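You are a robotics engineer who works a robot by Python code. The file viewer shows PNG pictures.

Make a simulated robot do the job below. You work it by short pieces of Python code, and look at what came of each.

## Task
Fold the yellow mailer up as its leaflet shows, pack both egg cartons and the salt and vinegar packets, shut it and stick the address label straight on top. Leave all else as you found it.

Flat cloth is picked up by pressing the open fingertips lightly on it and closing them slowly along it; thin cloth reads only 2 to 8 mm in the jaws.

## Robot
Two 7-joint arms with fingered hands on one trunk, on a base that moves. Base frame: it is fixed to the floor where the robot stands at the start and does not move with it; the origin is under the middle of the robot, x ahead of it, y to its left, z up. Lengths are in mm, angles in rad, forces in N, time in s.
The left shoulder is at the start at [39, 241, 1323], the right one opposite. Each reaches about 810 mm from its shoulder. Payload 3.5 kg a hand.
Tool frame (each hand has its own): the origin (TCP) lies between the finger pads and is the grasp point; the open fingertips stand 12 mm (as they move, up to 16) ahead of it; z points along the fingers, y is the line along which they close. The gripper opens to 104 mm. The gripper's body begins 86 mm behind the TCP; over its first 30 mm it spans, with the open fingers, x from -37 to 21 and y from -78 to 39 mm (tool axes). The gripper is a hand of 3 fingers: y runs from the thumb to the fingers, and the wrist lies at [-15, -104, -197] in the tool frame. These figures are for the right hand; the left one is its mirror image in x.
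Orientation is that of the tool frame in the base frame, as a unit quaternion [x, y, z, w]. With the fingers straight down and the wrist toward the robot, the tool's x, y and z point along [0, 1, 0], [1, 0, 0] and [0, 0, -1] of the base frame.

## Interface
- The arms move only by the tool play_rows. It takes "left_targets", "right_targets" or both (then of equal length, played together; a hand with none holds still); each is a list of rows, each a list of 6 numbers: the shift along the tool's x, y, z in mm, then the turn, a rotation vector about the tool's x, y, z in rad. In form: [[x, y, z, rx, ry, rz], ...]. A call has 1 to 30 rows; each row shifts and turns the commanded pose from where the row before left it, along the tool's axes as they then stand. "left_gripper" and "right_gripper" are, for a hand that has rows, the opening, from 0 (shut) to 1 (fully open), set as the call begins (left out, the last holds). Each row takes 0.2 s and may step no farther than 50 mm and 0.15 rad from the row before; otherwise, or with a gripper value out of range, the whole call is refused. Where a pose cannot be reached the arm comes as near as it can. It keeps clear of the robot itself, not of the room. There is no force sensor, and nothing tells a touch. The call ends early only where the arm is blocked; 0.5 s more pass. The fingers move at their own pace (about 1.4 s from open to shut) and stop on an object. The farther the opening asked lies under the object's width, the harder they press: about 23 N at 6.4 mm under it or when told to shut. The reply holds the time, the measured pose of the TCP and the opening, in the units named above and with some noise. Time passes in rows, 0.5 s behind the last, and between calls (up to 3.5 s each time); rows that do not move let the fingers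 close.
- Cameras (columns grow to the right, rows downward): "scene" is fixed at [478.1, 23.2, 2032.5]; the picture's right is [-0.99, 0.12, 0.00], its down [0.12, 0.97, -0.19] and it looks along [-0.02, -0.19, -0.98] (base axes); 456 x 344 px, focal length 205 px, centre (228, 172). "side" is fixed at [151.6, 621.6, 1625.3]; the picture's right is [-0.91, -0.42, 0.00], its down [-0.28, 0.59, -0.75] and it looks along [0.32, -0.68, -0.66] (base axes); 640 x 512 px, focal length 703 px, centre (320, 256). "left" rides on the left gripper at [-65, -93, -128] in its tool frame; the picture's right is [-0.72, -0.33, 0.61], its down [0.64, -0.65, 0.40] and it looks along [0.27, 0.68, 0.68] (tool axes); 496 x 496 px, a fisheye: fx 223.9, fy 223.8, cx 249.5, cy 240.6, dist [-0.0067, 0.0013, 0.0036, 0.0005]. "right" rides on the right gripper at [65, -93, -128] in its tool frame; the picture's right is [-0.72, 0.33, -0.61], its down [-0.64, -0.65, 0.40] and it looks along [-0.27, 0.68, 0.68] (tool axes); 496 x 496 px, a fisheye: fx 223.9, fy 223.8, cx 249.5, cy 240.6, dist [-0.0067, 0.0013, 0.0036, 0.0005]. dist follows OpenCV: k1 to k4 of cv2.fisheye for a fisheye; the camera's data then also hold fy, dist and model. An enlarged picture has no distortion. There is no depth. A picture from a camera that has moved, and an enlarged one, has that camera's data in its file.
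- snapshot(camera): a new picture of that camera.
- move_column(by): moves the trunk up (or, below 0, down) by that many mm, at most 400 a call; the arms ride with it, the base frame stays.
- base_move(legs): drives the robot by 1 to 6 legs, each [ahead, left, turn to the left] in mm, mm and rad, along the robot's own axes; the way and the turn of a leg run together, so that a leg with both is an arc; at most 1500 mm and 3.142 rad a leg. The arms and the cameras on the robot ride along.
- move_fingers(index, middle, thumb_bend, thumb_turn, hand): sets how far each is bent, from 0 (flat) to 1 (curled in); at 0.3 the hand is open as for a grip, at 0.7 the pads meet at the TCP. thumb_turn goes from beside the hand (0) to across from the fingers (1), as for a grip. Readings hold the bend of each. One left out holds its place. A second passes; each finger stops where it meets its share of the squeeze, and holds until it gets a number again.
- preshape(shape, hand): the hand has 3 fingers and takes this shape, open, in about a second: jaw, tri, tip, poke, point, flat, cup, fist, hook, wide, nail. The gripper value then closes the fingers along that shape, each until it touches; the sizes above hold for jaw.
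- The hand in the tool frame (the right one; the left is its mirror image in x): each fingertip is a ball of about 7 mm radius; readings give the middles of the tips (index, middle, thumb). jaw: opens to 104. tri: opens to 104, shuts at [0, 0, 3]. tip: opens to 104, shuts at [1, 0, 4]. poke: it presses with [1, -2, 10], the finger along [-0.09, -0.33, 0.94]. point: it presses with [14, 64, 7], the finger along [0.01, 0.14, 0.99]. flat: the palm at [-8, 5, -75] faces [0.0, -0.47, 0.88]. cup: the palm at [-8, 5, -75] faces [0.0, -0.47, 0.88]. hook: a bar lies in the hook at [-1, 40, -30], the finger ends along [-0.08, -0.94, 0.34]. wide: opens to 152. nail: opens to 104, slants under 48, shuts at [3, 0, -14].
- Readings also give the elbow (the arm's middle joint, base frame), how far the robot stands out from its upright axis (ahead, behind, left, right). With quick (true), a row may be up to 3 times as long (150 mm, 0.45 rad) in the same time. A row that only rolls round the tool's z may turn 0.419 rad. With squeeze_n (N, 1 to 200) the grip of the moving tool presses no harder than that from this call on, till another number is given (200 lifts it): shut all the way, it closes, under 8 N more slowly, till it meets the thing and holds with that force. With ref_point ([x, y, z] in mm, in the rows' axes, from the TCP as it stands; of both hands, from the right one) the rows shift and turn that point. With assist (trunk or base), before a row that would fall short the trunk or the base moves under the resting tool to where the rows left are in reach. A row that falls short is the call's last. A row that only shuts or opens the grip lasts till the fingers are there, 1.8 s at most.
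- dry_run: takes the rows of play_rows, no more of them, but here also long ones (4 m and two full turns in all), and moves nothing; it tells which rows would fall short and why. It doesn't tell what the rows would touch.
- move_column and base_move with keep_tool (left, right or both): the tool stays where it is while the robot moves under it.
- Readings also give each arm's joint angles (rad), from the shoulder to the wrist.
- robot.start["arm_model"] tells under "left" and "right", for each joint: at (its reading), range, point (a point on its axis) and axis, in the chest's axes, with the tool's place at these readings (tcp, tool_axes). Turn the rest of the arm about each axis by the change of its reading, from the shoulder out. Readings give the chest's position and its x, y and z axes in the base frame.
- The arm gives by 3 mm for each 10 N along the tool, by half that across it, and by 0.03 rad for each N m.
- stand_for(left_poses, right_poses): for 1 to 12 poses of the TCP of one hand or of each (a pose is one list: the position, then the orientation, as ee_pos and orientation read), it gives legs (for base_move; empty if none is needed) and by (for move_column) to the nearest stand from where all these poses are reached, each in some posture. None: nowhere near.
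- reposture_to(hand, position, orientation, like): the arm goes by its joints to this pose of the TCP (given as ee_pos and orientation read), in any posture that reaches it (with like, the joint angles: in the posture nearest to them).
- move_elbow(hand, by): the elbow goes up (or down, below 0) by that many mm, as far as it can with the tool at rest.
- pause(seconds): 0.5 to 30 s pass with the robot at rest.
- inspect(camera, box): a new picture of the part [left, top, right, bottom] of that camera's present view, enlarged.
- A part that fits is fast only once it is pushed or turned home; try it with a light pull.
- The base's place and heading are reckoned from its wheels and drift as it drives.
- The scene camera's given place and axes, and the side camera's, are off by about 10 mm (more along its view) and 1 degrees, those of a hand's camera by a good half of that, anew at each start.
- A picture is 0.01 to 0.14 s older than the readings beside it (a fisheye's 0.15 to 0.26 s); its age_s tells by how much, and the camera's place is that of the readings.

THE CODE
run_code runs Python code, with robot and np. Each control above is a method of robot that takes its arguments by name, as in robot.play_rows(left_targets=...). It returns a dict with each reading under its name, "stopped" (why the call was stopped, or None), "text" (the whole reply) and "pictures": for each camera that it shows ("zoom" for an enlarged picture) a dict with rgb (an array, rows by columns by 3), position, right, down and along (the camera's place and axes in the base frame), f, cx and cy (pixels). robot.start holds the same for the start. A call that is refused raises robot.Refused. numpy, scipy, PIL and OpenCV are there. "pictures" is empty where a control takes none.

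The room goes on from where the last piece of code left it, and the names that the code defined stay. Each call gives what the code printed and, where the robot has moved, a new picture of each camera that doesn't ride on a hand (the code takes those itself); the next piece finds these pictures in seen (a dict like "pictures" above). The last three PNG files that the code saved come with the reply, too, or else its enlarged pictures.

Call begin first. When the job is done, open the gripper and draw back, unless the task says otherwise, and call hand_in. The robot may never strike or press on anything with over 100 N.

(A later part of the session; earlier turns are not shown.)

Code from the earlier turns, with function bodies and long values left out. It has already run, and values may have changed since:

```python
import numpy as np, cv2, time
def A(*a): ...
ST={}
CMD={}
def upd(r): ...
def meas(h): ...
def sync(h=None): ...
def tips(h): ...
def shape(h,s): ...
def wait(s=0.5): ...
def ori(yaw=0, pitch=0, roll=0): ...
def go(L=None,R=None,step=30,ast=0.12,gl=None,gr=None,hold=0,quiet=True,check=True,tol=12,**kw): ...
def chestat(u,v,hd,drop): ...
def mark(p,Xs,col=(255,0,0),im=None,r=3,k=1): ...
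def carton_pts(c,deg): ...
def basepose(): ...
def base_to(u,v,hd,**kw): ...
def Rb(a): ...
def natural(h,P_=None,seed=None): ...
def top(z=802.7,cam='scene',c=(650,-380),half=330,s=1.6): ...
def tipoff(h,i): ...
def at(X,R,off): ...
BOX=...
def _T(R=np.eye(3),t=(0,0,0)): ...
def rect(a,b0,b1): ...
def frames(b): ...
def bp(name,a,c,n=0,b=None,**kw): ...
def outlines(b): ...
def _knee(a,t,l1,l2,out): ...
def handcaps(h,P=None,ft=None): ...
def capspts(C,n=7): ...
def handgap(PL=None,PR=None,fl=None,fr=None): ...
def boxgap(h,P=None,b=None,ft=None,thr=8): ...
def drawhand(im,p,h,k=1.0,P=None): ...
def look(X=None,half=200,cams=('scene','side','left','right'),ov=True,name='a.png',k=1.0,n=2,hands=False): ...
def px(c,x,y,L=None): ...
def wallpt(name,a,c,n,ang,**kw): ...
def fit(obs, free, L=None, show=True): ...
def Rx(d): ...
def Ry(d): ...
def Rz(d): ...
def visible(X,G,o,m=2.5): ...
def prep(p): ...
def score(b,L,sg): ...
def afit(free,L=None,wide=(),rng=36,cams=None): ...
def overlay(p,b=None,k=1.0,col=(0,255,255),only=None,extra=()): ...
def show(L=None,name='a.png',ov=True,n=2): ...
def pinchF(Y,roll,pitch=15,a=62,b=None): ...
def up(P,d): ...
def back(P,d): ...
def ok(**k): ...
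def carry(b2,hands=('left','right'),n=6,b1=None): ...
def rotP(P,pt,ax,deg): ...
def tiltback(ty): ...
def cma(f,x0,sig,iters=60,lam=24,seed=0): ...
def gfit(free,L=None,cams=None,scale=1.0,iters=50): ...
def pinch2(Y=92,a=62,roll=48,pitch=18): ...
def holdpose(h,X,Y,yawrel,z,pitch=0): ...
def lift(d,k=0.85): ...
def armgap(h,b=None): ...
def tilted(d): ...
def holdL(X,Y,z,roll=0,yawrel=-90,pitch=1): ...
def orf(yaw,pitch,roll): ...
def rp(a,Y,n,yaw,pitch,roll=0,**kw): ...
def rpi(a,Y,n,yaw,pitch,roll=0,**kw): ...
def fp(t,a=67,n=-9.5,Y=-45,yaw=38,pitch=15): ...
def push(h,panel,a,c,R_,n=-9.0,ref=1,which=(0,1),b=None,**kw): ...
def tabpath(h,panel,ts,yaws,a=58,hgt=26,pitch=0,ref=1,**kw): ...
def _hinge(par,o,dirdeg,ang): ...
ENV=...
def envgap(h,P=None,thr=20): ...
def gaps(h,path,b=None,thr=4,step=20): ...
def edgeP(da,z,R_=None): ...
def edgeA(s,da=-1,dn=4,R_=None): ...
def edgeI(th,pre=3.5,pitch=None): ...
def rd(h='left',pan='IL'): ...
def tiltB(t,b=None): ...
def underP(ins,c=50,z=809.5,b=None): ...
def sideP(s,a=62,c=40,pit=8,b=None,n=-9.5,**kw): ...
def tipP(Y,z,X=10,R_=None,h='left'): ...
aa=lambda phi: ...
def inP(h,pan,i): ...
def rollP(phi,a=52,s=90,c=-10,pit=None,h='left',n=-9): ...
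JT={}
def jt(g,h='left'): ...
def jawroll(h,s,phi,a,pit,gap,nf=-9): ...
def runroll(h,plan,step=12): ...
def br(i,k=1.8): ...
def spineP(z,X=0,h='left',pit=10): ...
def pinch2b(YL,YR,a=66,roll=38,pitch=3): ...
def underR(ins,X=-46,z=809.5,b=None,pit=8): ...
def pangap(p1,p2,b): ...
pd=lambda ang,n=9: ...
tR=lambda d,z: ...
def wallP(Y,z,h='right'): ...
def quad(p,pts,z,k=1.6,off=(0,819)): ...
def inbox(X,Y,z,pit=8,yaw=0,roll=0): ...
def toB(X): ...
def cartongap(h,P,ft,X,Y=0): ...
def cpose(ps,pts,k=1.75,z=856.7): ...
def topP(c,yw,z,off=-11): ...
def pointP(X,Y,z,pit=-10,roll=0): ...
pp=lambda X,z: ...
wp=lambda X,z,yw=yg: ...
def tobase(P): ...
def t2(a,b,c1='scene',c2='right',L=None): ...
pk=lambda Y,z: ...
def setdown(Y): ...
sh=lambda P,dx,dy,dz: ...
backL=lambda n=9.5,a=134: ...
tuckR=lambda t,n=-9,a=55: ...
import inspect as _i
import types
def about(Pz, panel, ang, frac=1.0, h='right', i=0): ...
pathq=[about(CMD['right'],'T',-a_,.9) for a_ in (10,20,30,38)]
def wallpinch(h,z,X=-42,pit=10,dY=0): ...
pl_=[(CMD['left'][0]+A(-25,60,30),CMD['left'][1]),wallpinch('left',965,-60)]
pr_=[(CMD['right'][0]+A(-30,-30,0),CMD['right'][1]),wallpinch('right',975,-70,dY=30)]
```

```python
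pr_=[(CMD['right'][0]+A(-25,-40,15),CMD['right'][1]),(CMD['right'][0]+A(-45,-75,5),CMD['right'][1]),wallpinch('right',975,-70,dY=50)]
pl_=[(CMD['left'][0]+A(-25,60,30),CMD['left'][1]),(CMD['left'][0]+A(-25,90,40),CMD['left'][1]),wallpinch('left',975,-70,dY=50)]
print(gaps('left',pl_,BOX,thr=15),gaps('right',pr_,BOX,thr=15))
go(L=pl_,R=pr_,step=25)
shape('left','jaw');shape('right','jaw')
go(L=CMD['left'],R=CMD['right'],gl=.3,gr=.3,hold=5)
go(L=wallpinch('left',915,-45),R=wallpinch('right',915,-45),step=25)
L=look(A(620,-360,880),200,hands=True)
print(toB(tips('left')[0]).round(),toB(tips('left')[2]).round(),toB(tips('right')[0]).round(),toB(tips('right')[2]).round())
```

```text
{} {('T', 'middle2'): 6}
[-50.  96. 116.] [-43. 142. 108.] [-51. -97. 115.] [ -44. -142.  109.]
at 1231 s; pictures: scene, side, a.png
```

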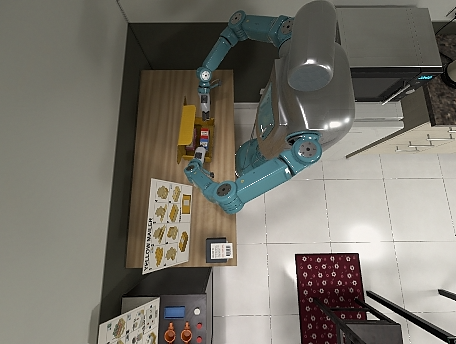

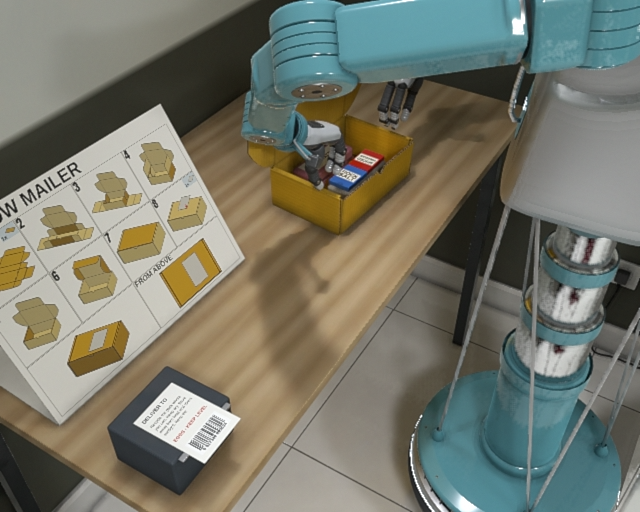

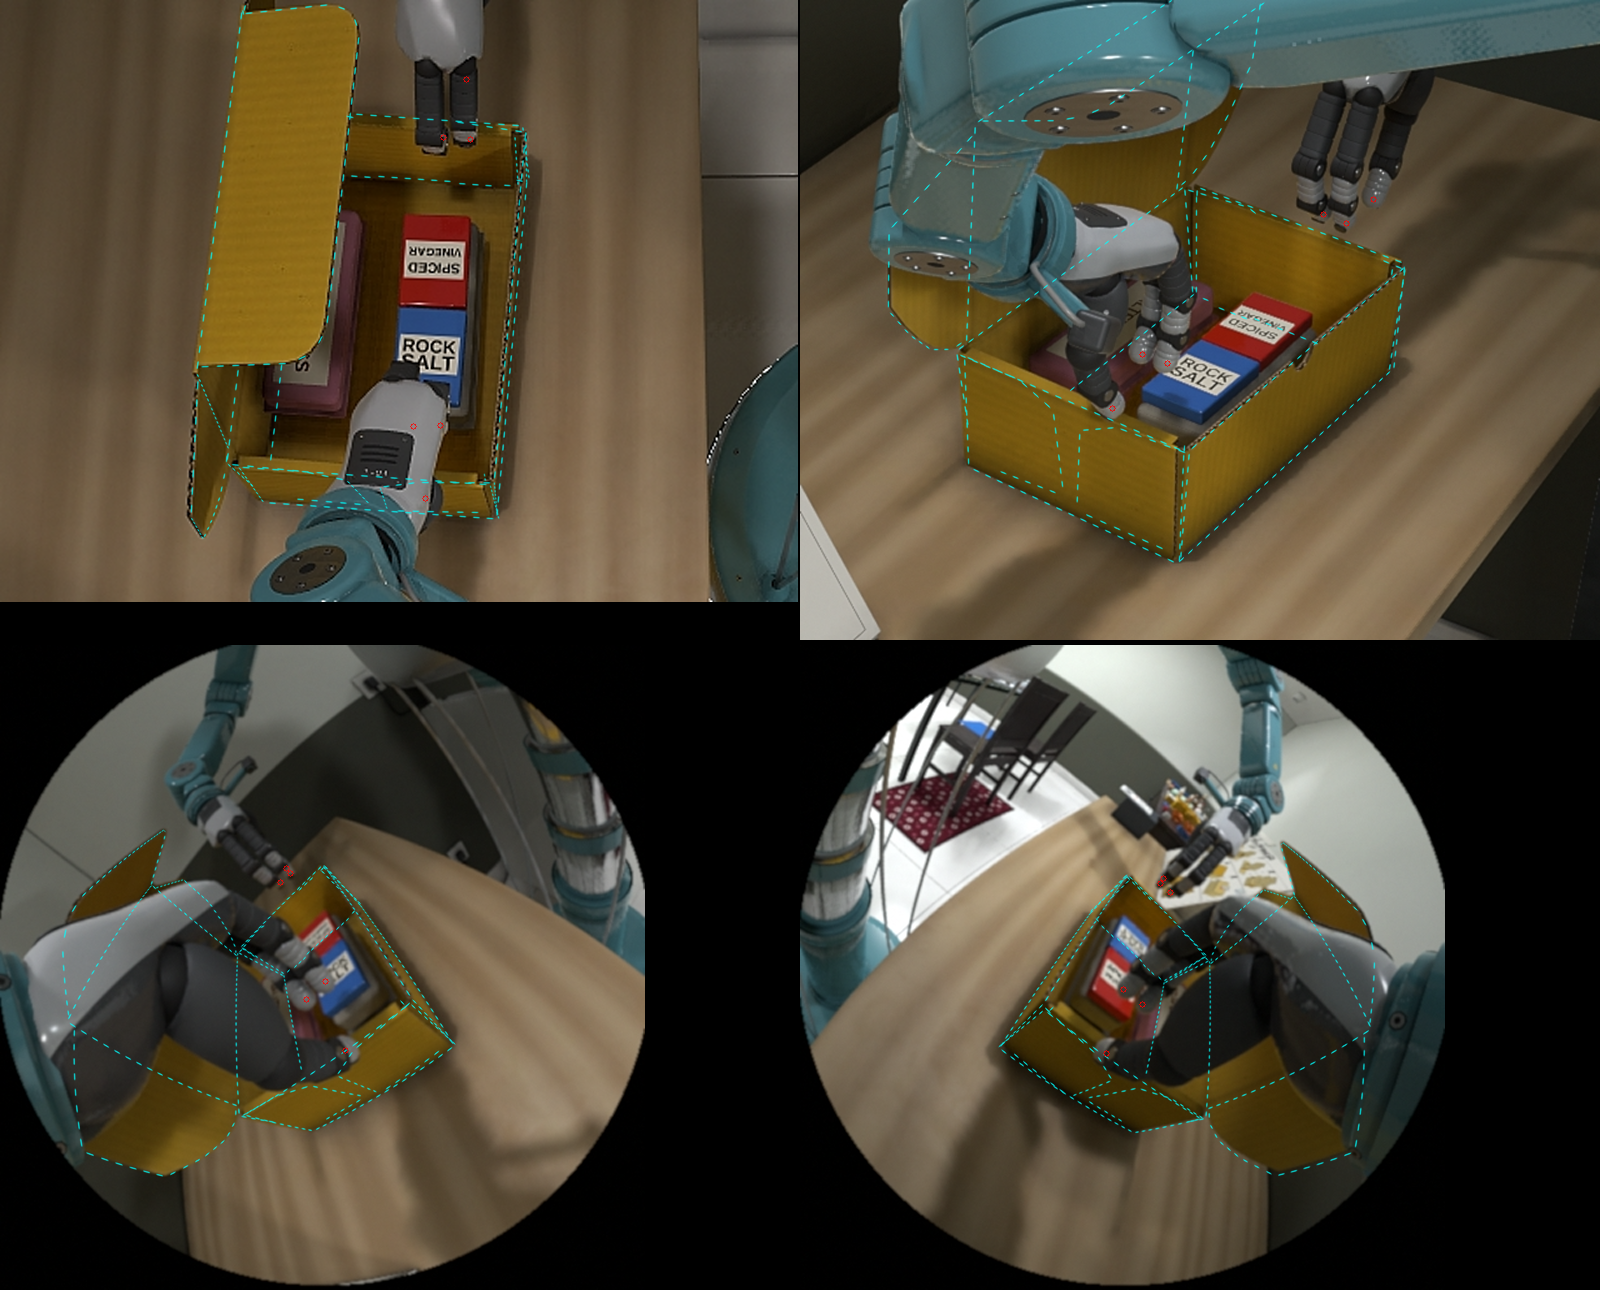

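```python
go(L=wallpinch('left',875,-45),R=wallpinch('right',875,-45),step=14)
print(np.round(meas('right')[0]-CMD['right'][0],1),np.round(meas('left')[0]-CMD['left'][0],1))
go(L=CMD['left'],R=CMD['right'],gl=0,gr=0,hold=6,squeeze_n=9)
print({k:ST[k] for k in ST if 'open' in k or 'gripper' in k})
print(toB(tips('left')[0]).round(),toB(tips('left')[2]).round(),toB(tips('right')[0]).round(),toB(tips('right')[2]).round())
Bn=dict(BOX,u=572,v=-372,yaw=0)
cq=carry(Bn); print(ok(**cq))
go(**cq,step=14)
BOX.update(Bn)
L=look(A(580,-370,900),220)
gfit('u v yaw LID T',scale=2.0); gfit('u v yaw LID T DL DR F',scale=1.0)
show()
```

```text
[-0.3 -0.2 -0.3] [0.6 0.2 0.1]
{}
[-50. 112.  73.] [-44. 131.  71.] [ -50. -110.   75.] [ -43. -129.   73.]
ok
{'u': 575.0, 'v': -372.9, 'yaw': -0.4, 'LID': 12.3, 'T': 65.6} 386
{'u': 574.6, 'v': -372.3, 'yaw': -0.8, 'LID': 12.1, 'T': 65.5, 'DL': 4.7, 'DR': 0.9, 'F': 88.3} 395
at 1236 s; pictures: scene, side, a.png
```

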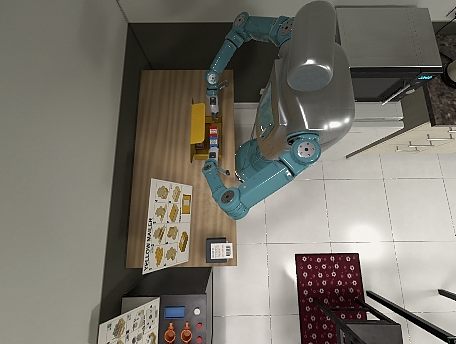

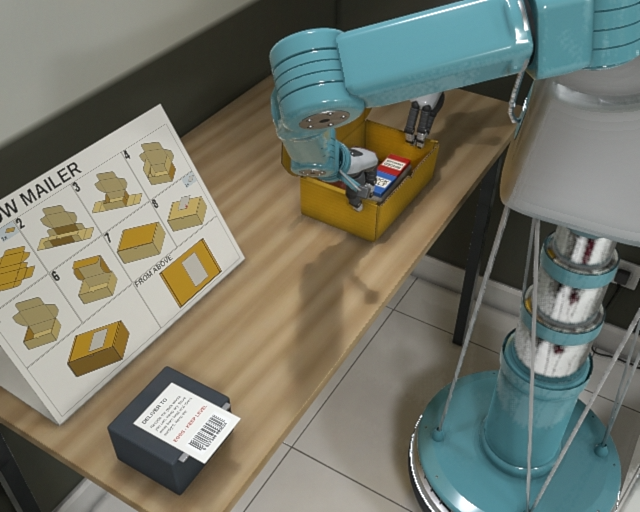

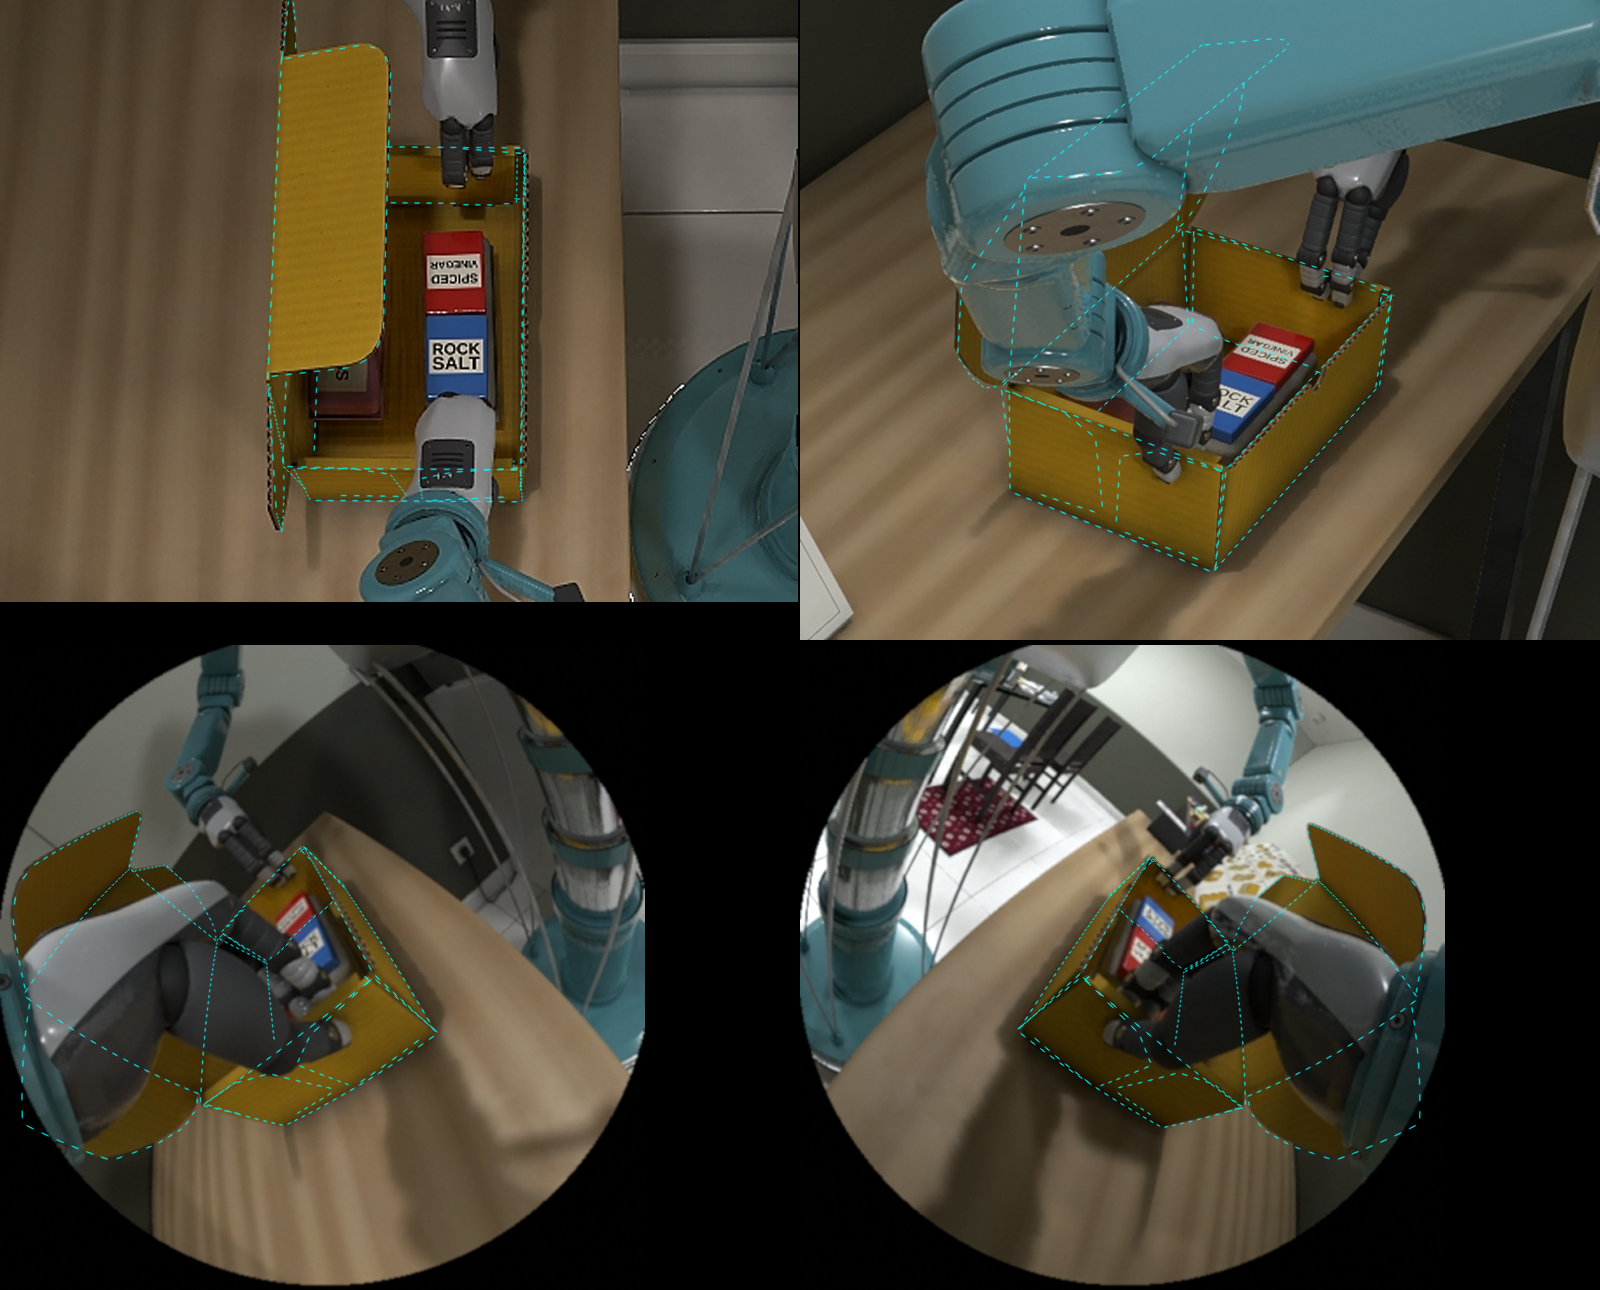

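```python
BOX.update(DL=2,DR=1,F=87.5); Rb_=Rz(BOX['yaw'])
go(L=CMD['left'],R=CMD['right'],gl=.3,gr=.3,hold=3,squeeze_n=200)
go(L=[up(CMD['left'],45),wallpinch('left',965,-70,dY=70)],R=[up(CMD['right'],45),wallpinch('right',965,-70,dY=70)],step=25)
shape('left','flat');shape('right','flat')
L=look(A(580,-370,900),220)
gfit('u v yaw LID T',scale=1.5); gfit('u v yaw LID T DL DR F',scale=1.0)
show()
print(np.round(ST['left_fingertips'],1),np.round(ST['right_fingertips'],1))
for nm in ('DL','DR'): print(nm,[toB(bp(nm,a_,c_,n_)).round() for a_,c_,n_ in ((0,75,0),(62,75,0),(62,75,-9))])
```

```text
{'u': 574.4, 'v': -373.1, 'yaw': -0.4, 'LID': 12.0, 'T': 67.7} 388
{'u': 574.1, 'v': -372.9, 'yaw': -0.5, 'LID': 11.8, 'T': 67.6, 'DL': 4.1, 'DR': 3.0, 'F': 88.2} 394
[[-12.4  96.1 -24.6]
 [ 10.5 105.6 -20.4]
 [-40.8  55.8 -47.3]] [[ 11.4  90.9 -19.1]
 [-10.9 100.  -12.4]
 [ 45.2  53.5 -46.4]]
DL [array([ 95., 111.,   8.]), array([ 91., 173.,   7.]), array([100., 174.,   8.])]
DR [array([  81., -112.,  157.]), array([  78., -173.,  157.]), array([  87., -174.,  158.])]
at 1242 s; pictures: scene, side, a.png
```

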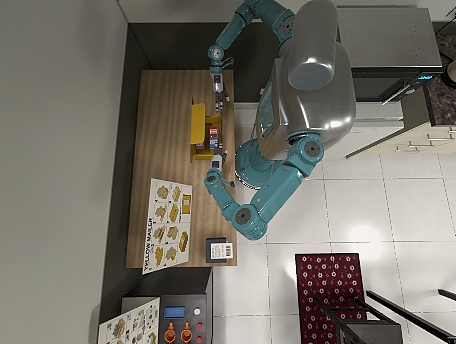

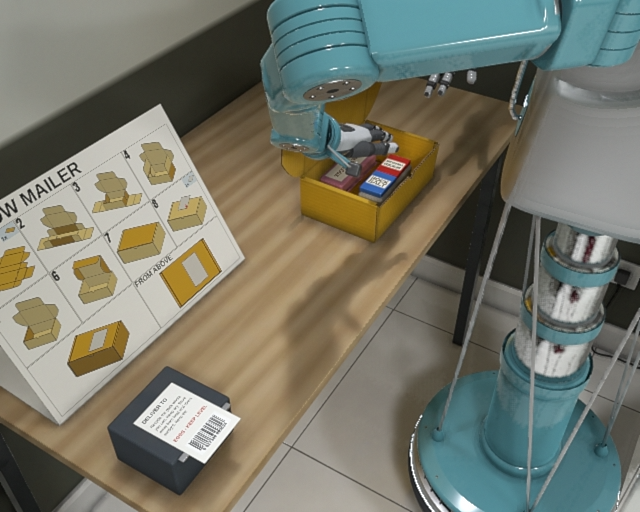

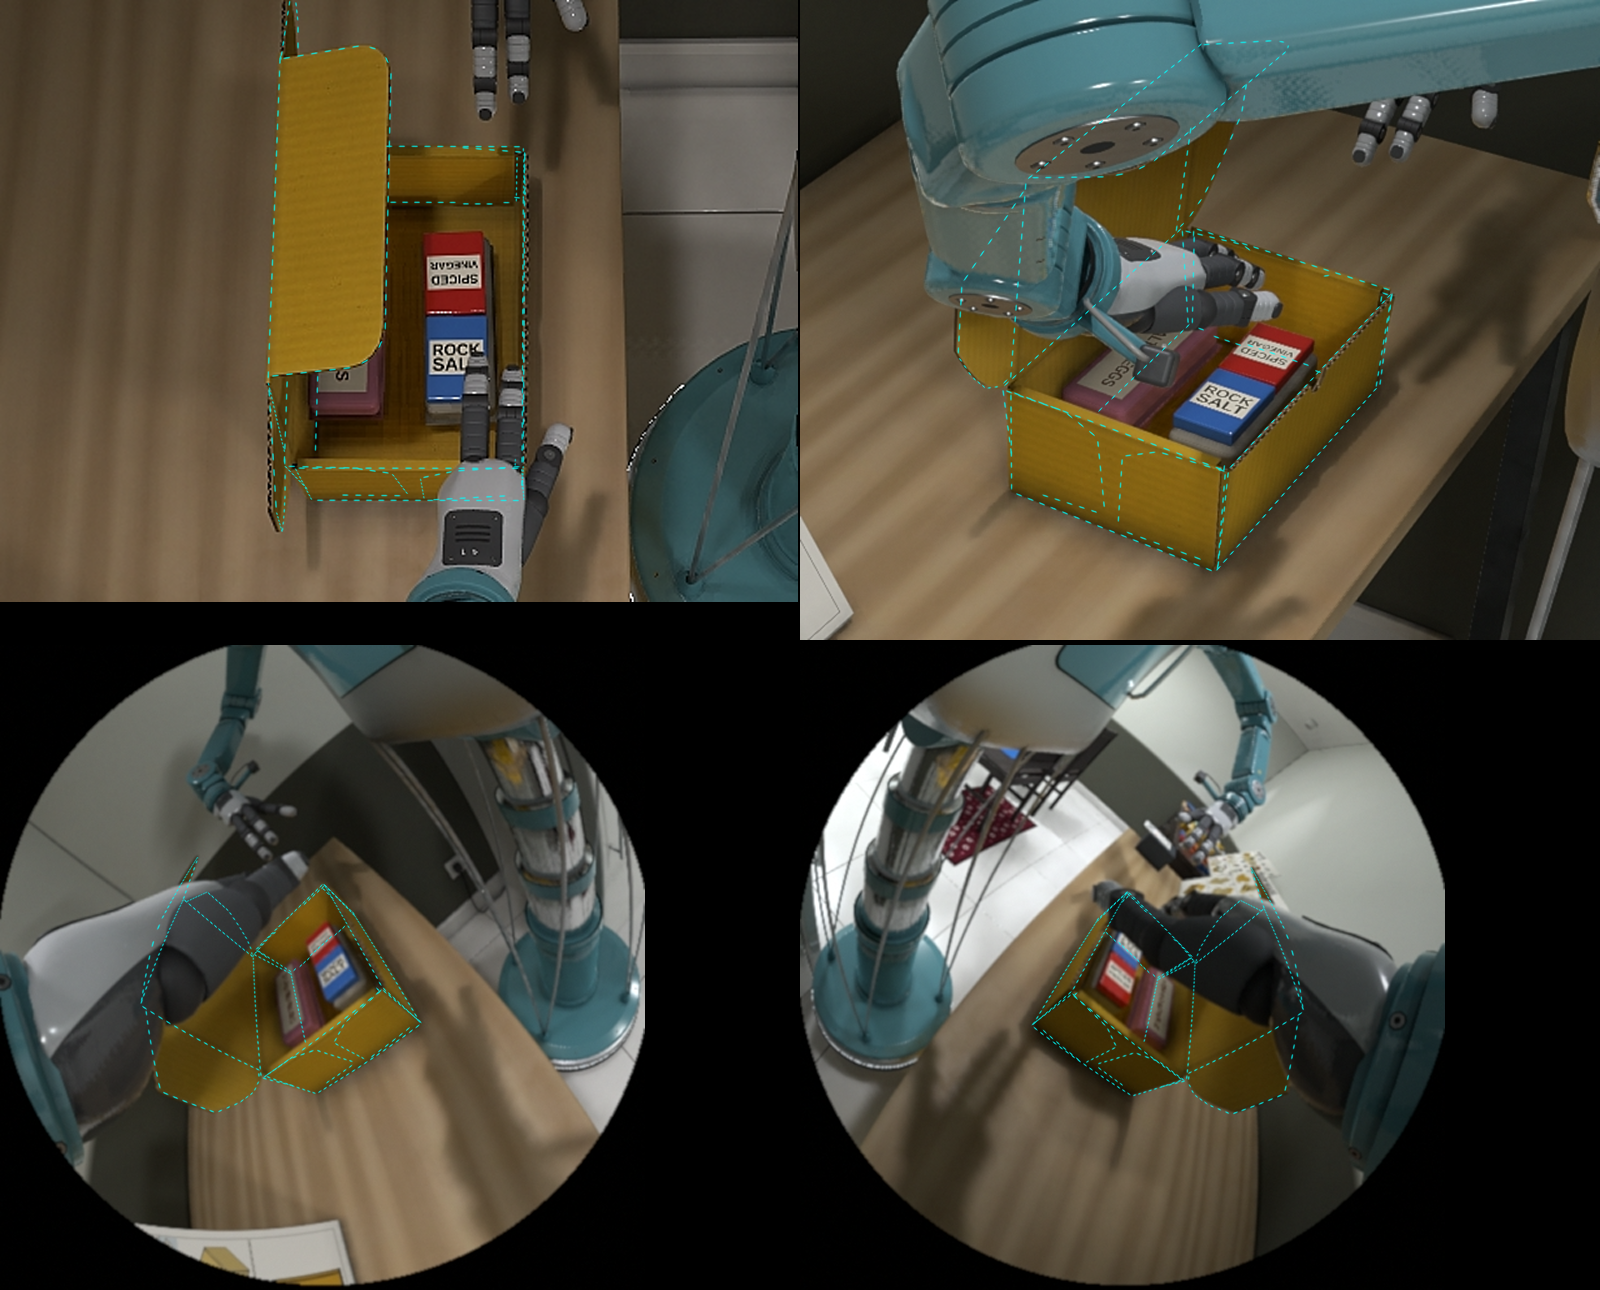

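```python
wait(1)
print(np.round(ST['left_fingertips'],1),np.round(ST['right_fingertips'],1))
BOX.update(DL=2.5,DR=2)
def flapP(h,pan,th,a,c,n,yaw,pit,i,roll=0):
    sg=1 if pan=='DR' else -1
    return at(bp(pan,a,c*sg,n,**{pan:th}),ori(BOX['yaw']+yaw,pit,roll),np.array(ST[h+'_fingertips'])[i])
for yw_ in (-55,-65):
  for th_ in (0,45,90,115):
    Pq=flapP('left','DR',th_,16,76,9,yw_,22,1)
    print('L',yw_,th_,np.round(Pq[0]),boxgap('left',Pq,dict(BOX,DR=th_),thr=8),ok(L=Pq))
for th_,yw_ in ((0,100),(30,104),(60,110),(90,116),(115,122)):
    Pq=flapP('right','DR',th_,64,84,-9,yw_,20,0); Pl=flapP('left','DR',th_,16,76,9,-62,22,1)
    print('R',yw_,th_,np.round(Pq[0]),boxgap('right',Pq,dict(BOX,DR=th_),thr=8),ok(R=Pq),handgap(Pl,Pq))
```

```text
[[-12.4  96.1 -24.6]
 [ 10.5 105.6 -20.4]
 [-40.8  55.8 -47.3]] [[ 12.1  96.  -23.1]
 [-10.8 105.3 -18.9]
 [ 42.2  56.2 -47. ]]
L -55 0 [ 586. -433.  901.] [('LID', 'middle2', 6), ('DR', 'middle2', 0)] ok
L -55 45 [ 577. -421.  900.] [('DR', 'middle2', 0)] ok
L -55 90 [ 579. -408.  900.] [('LID', 'middle2', 7), ('DR', 'index2', -5)] ok
L -55 115 [ 584. -402.  900.] [('LID', 'middle2', 1), ('DR', 'index2', -9)] ok
L -65 0 [ 598. -423.  901.] [('LID', 'middle2', 4), ('T', 'flange', 0), ('DR', 'middle2', 0)] ok
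L -65 45 [ 590. -412.  900.] [('T', 'flange', 7), ('DR', 'middle2', 0)] ok
L -65 90 [ 592. -398.  900.] [('LID', 'middle2', 7), ('DR', 'index2', -1)] ok
L -65 115 [ 597. -392.  900.] [('LID', 'middle2', 1), ('T', 'flange', 6), ('DR', 'index2', -8)] ok
R 100 0 [ 688. -628.  914.] [('DR', 'index2', 0)] right hand would fall short: row 2 (row 2: the arm is stretched; short by 35.0 mm and 0.035 rad; the last pose is in reach with the trunk moved by -20 (36, 'middle2', 'middle2')
R 104 30 [ 660. -622.  911.] [('DR', 'index2', 0)] right hand would fall short: row 1 (row 1: the arm is stretched; short by 21.0 mm and 0.035 rad; the last pose is in reach with the trunk moved by -15 (21, 'middle2', 'middle2')
R 110 60 [ 642. -598.  909.] [('DR', 'middle2', -7)] right hand would fall short: row 1 (row 1: the arm is stretched; short by 14.0 mm and 0.035 rad; the last pose is in reach with the trunk moved by -15 (7, 'index2', 'middle2')
R 116 90 [ 636. -563.  907.] [('DR', 'middle2', -9)] right hand would fall short: row 1 (row 1: the arm is stretched; short by 13.0 mm and 0.035 rad; the last pose is in reach with the trunk moved by -15 (-10, 'index2', 'middle2')
R 122 115 [ 646. -530.  908.] [('LID', 'middle1', 3), ('DR', 'middle2', -9)] right hand would fall short: row 2 (row 2: the arm is stretched; short by 24.0 mm and 0.087 rad; the last pose is in reach with the trunk moved by -15 (-12, 'index2', 'middle2')
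at 1243 s; pictures: scene, side
```

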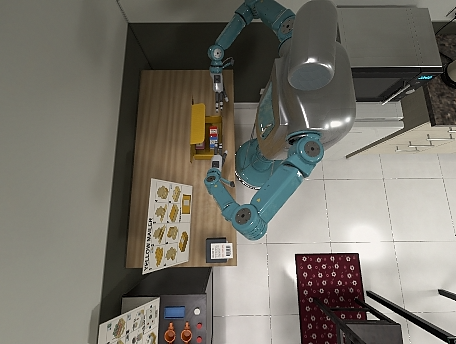

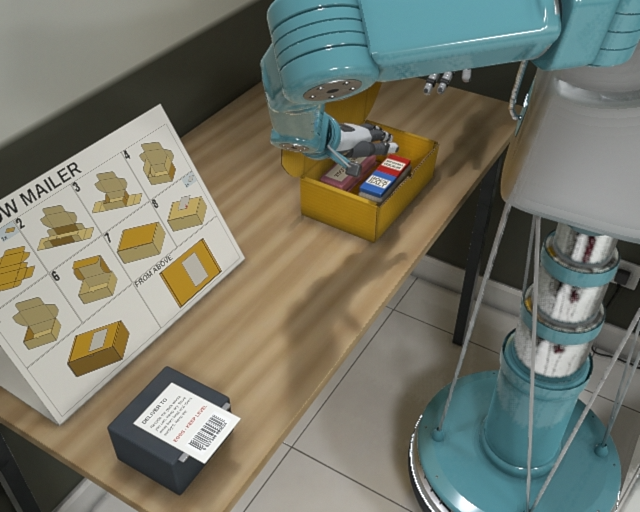

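```python
go(L=up(CMD['left'],25),R=up(CMD['right'],25))
for h in ('left','right'): upd(robot.move_fingers(index=0.75,hand=h))
upd(robot.move_column(by=-70,keep_tool='both')); sync('left'); sync('right')
print(np.round(ST['left_fingertips'],1),np.round(ST['right_fingertips'],1))
for th_,yw_ in ((0,96),(30,98),(60,102),(90,106),(115,110)):
    Pq=flapP('right','DR',th_,63,84,-9,yw_,20,1); Pl=flapP('left','DR',th_,16,76,9,-56,24,1)
    b_=dict(BOX,DR=th_)
    print(th_,np.round(Pq[0]),'R',boxgap('right',Pq,b_,thr=12),ok(R=Pq),'L',boxgap('left',Pl,b_,thr=12),ok(L=Pl),handgap(Pl,Pq))
```

```text
[[ -5.2  -4.1  -2.5]
 [ 10.5 105.6 -20.4]
 [-40.8  55.8 -47.3]] [[  5.5  -4.7  -4.3]
 [-10.8 105.3 -18.9]
 [ 39.6  56.8 -47.4]]
0 [ 660. -641.  915.] R [('DR', 'middle2', 0)] ok L [('LID', 'middle2', 6), ('DR', 'middle2', 0)] ok (35, 'middle2', 'middle2')
30 [ 631. -637.  912.] R [('DR', 'middle2', 0)] ok L [('LID', 'middle2', 9), ('DR', 'middle2', 0)] ok (35, 'middle2', 'middle2')
60 [ 611. -617.  910.] R [('DR', 'middle2', 0)] ok L [('LID', 'middle2', 9), ('DR', 'middle2', 0)] ok (35, 'middle2', 'middle2')
90 [ 605. -586.  908.] R [('DR', 'middle2', 0)] ok L [('LID', 'middle2', 7), ('DR', 'middle2', 0)] ok (28, 'thumb', 'middle2')
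115 [ 614. -557.  909.] R [('DR', 'middle2', 0)] ok L [('LID', 'middle2', 1), ('DR', 'middle2', 0)] ok (11, 'thumb', 'middle2')
at 1248 s; pictures: scene, side
```

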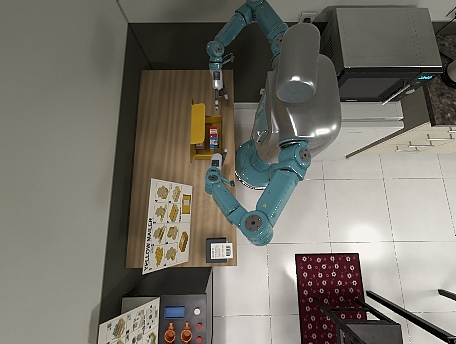

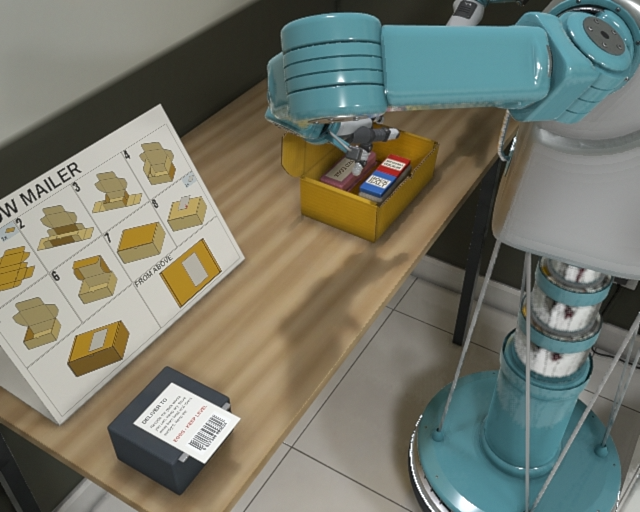

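```python
Pl=flapP('left','DR',2,16,76,14,-56,24,1); Pq=flapP('right','DR',2,63,84,-18,96,20,1)
pl_=[sh(Pl,-115,70,45),sh(Pl,-50,20,10),Pl]
pr_=[sh(Pq,-60,-80,50),sh(Pq,8,-60,10),Pq]
print(gaps('left',pl_,BOX,thr=15),gaps('right',pr_,BOX,thr=15),ok(L=pl_,R=pr_))
```

```text
{('LID', 'middle2'): 11, ('DR', 'middle2'): 5} {('DR', 'middle2'): 9} right hand would fall short: row 3 (row 3: the arm is stretched; short by 10.0 mm and 0.0 rad; another posture of the arm reaches the last pose; with
at 1248 s; pictures: scene, side
```

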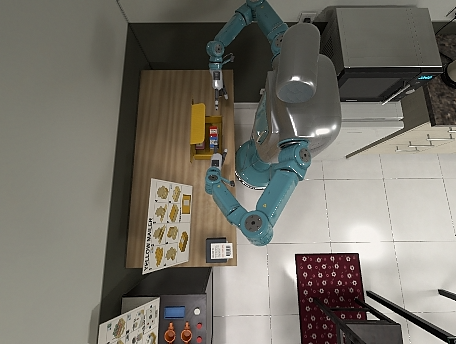

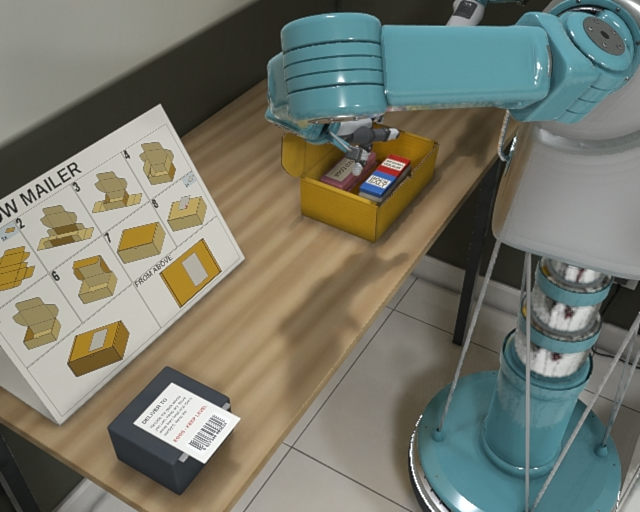

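```python
upd(robot.move_column(by=-30,keep_tool='both')); sync('left'); sync('right')
pr_=[sh(Pq,-60,-60,50),sh(Pq,3,-42,10),Pq]
print(gaps('left',pl_,BOX,thr=15),gaps('right',pr_,BOX,thr=15),ok(L=pl_,R=pr_))
go(L=pl_,R=pr_,step=25)
print(ST['left_elbow'],ST['right_elbow'],armgap('left'),armgap('right'))
L=look(bp('DR',30,70),110,hands=True)
print(inP('left','DR',1),inP('right','DR',1))
```

```text
{('LID', 'middle2'): 11, ('DR', 'middle2'): 5} {('DR', 'middle2'): 9} ok
NOTE: ["left hand out of reach, approached as far as the arm can: row 8 (row 8: the arm would meet the robot's body; short by 3.0 mm and 0.017 rad)"]
STOPPED: None ['left', 'right']
left tcp [ 467.8 -360.   941.6] err [-114.7   72.8   44.6] [ 0.1 -0.2 -0.7] w 67.3 bend [0.75, 0.0, 0.33, 0.09] q [ 0.01  0.39 -0.63  2.47 -2.68  1.08  2.99] elb [215. -25. 954.]
right tcp [ 605.4 -701.4  965.6] err [-61.7 -59.4  50. ] [ 0.   0.1 -0.4] w 67.6 bend [0.75, 0.0, 0.33, 0.08] q [ 1.12  1.12 -1.17  1.24  2.39 -1.47 -1.71] elb [ 362. -864. 1168.]
Traceback (most recent call last):
  File "code199", line 4, in <module>
    go(L=pl_,R=pr_,step=25)
    ~~^^^^^^^^^^^^^^^^^^^^^
  File "code18", line 39, in go
    raise Stop(r['stopped'])
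Stop: None
at 1254 s; pictures: scene, side
```

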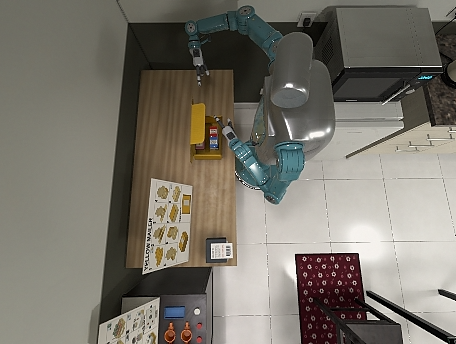

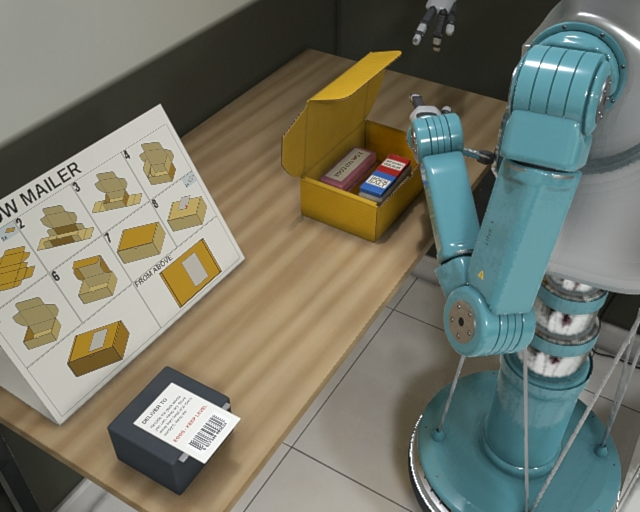

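```python
go(L=pl_[1:],R=pr_[1:],step=25)
print(ST['left_elbow'],ST['right_elbow'],armgap('left'),armgap('right'))
L=look(bp('DR',30,70),110,hands=True)
print(inP('left','DR',1),inP('right','DR',1))
```

```text
[270.1, -151.9, 946.0] [334.0, -844.5, 1139.3] (36, 'T') (210, 'DR')
[15.1 76.9 14.9] [ 63.9  82.2 -17.8]
at 1255 s; pictures: scene, side, a.png
```

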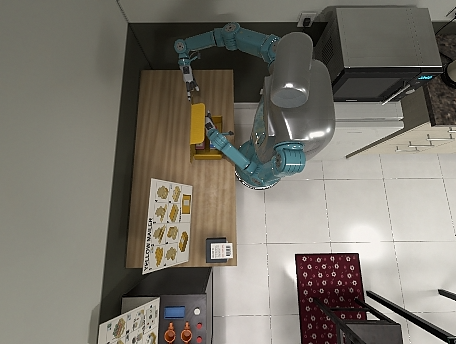

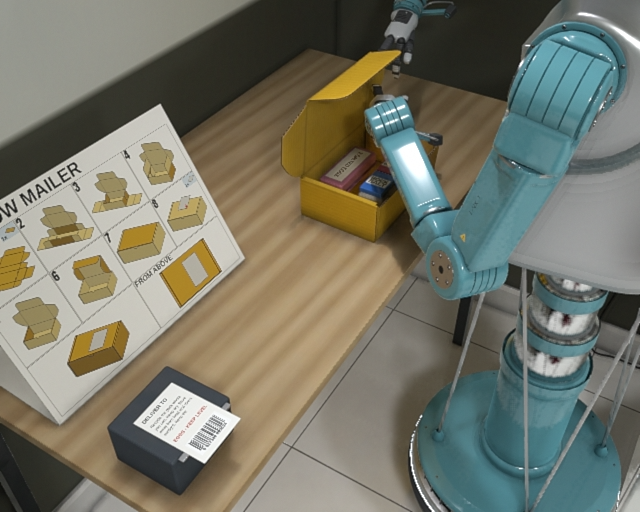

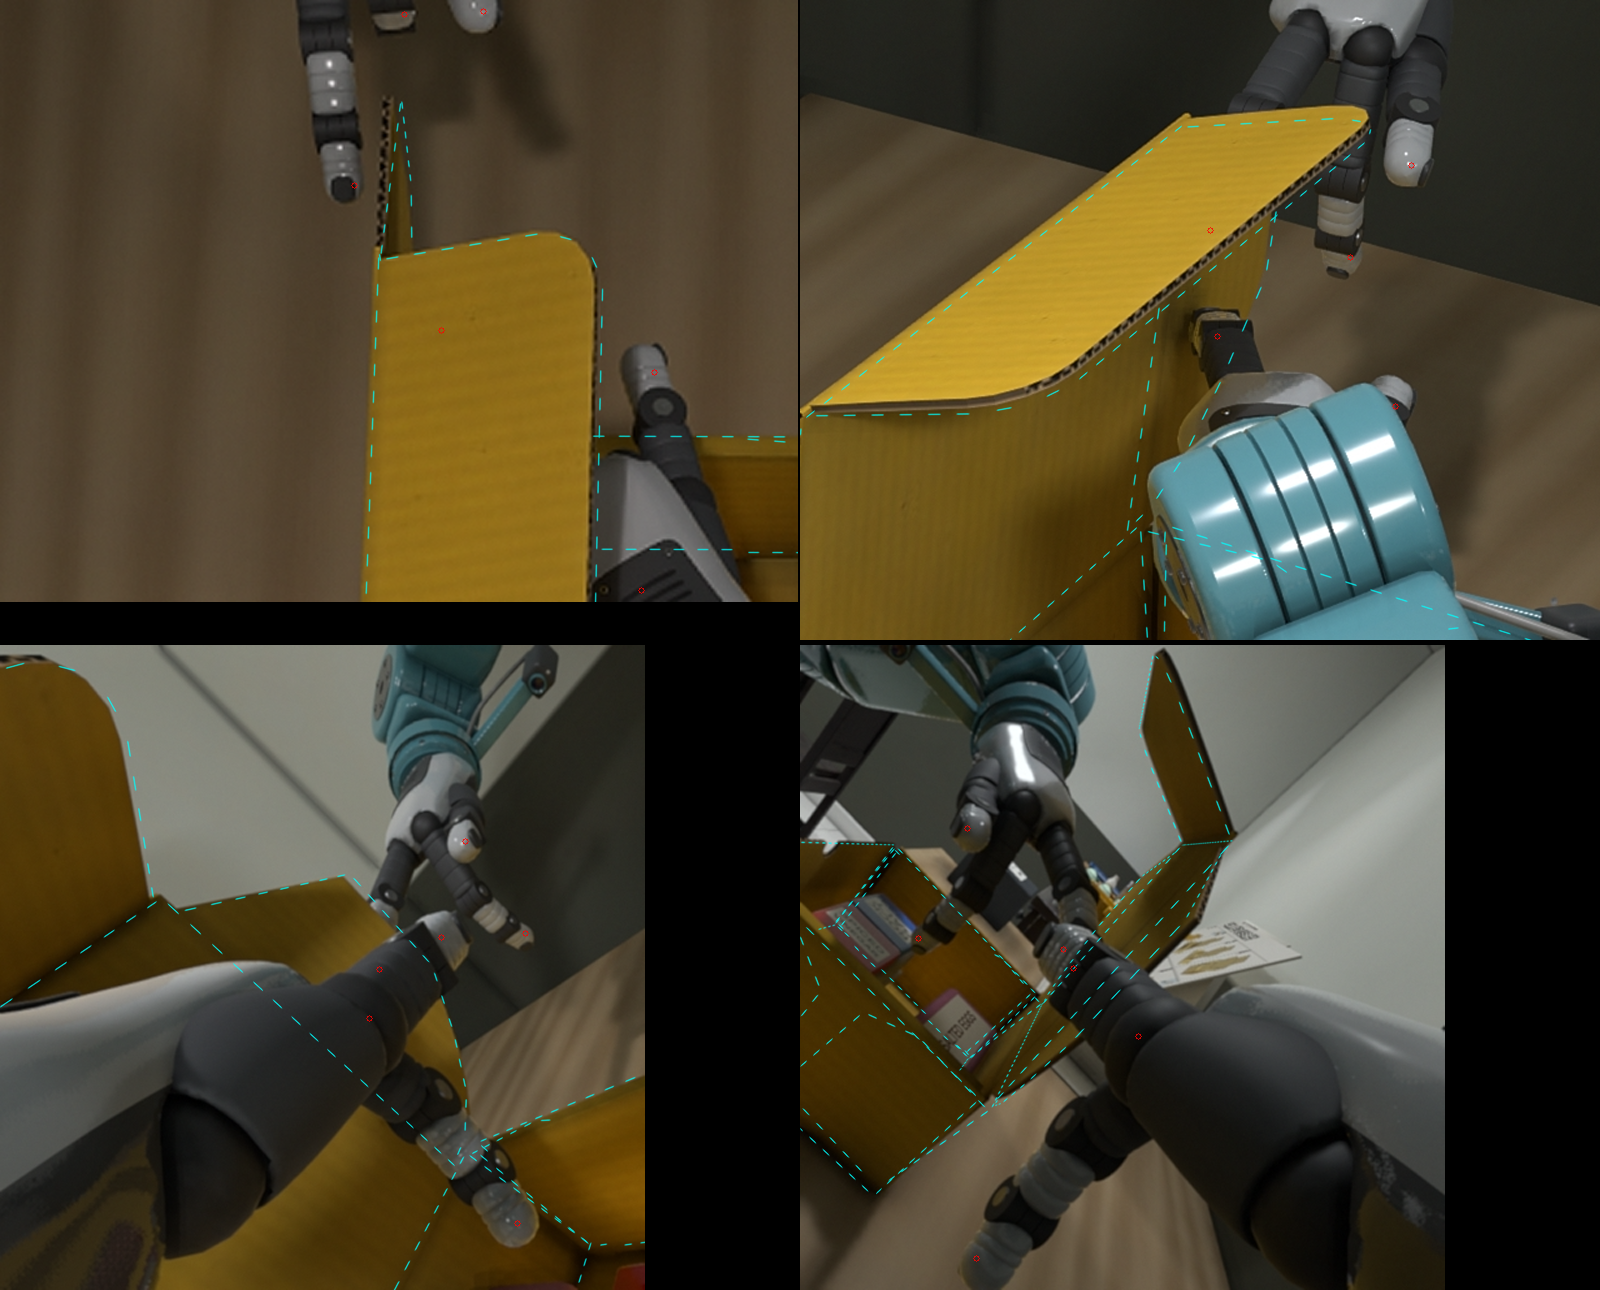

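```python
def foldpair(pan,ths,ai=16,ao=63,ni=9,no=-8.5):
    hi,ho_=('left','right') if pan=='DR' else ('right','left'); sg=1 if pan=='DR' else -1
    pi_=[flapP(hi,pan,t_,ai,76,ni,-56*sg,24,1) for t_ in ths]
    po_=[flapP(ho_,pan,t_,ao,84,no,sg*(96+t_*0.12),20,1) for t_ in ths]
    return dict(L=pi_,R=po_) if pan=='DR' else dict(L=po_,R=pi_)
go(**foldpair('DR',[2,10,18,26,34,42,50]),step=10)
print(np.round(meas('right')[0]-CMD['right'][0],1),np.round(meas('left')[0]-CMD['left'][0],1))
L=look(bp('DR',30,70),170)
BOX['DR']=46
gfit('u v yaw LID DR',scale=2.0); gfit('u v yaw LID T DR',scale=1.0)
show()
print(inP('left','DR',1),inP('right','DR',1))
```

```text
[ 1.1 -2.1 -0.7] [-1.5  1.  -0.3]
{'u': 572.3, 'v': -372.7, 'yaw': 0.1, 'LID': 8.3, 'DR': 49.0} 273
{'u': 573.3, 'v': -372.5, 'yaw': -0.2, 'LID': 8.9, 'T': 66.1, 'DR': 48.2} 272
[24.1 74.3 13.6] [62.9 82.5 -9.7]
at 1257 s; pictures: scene, side, a.png
```

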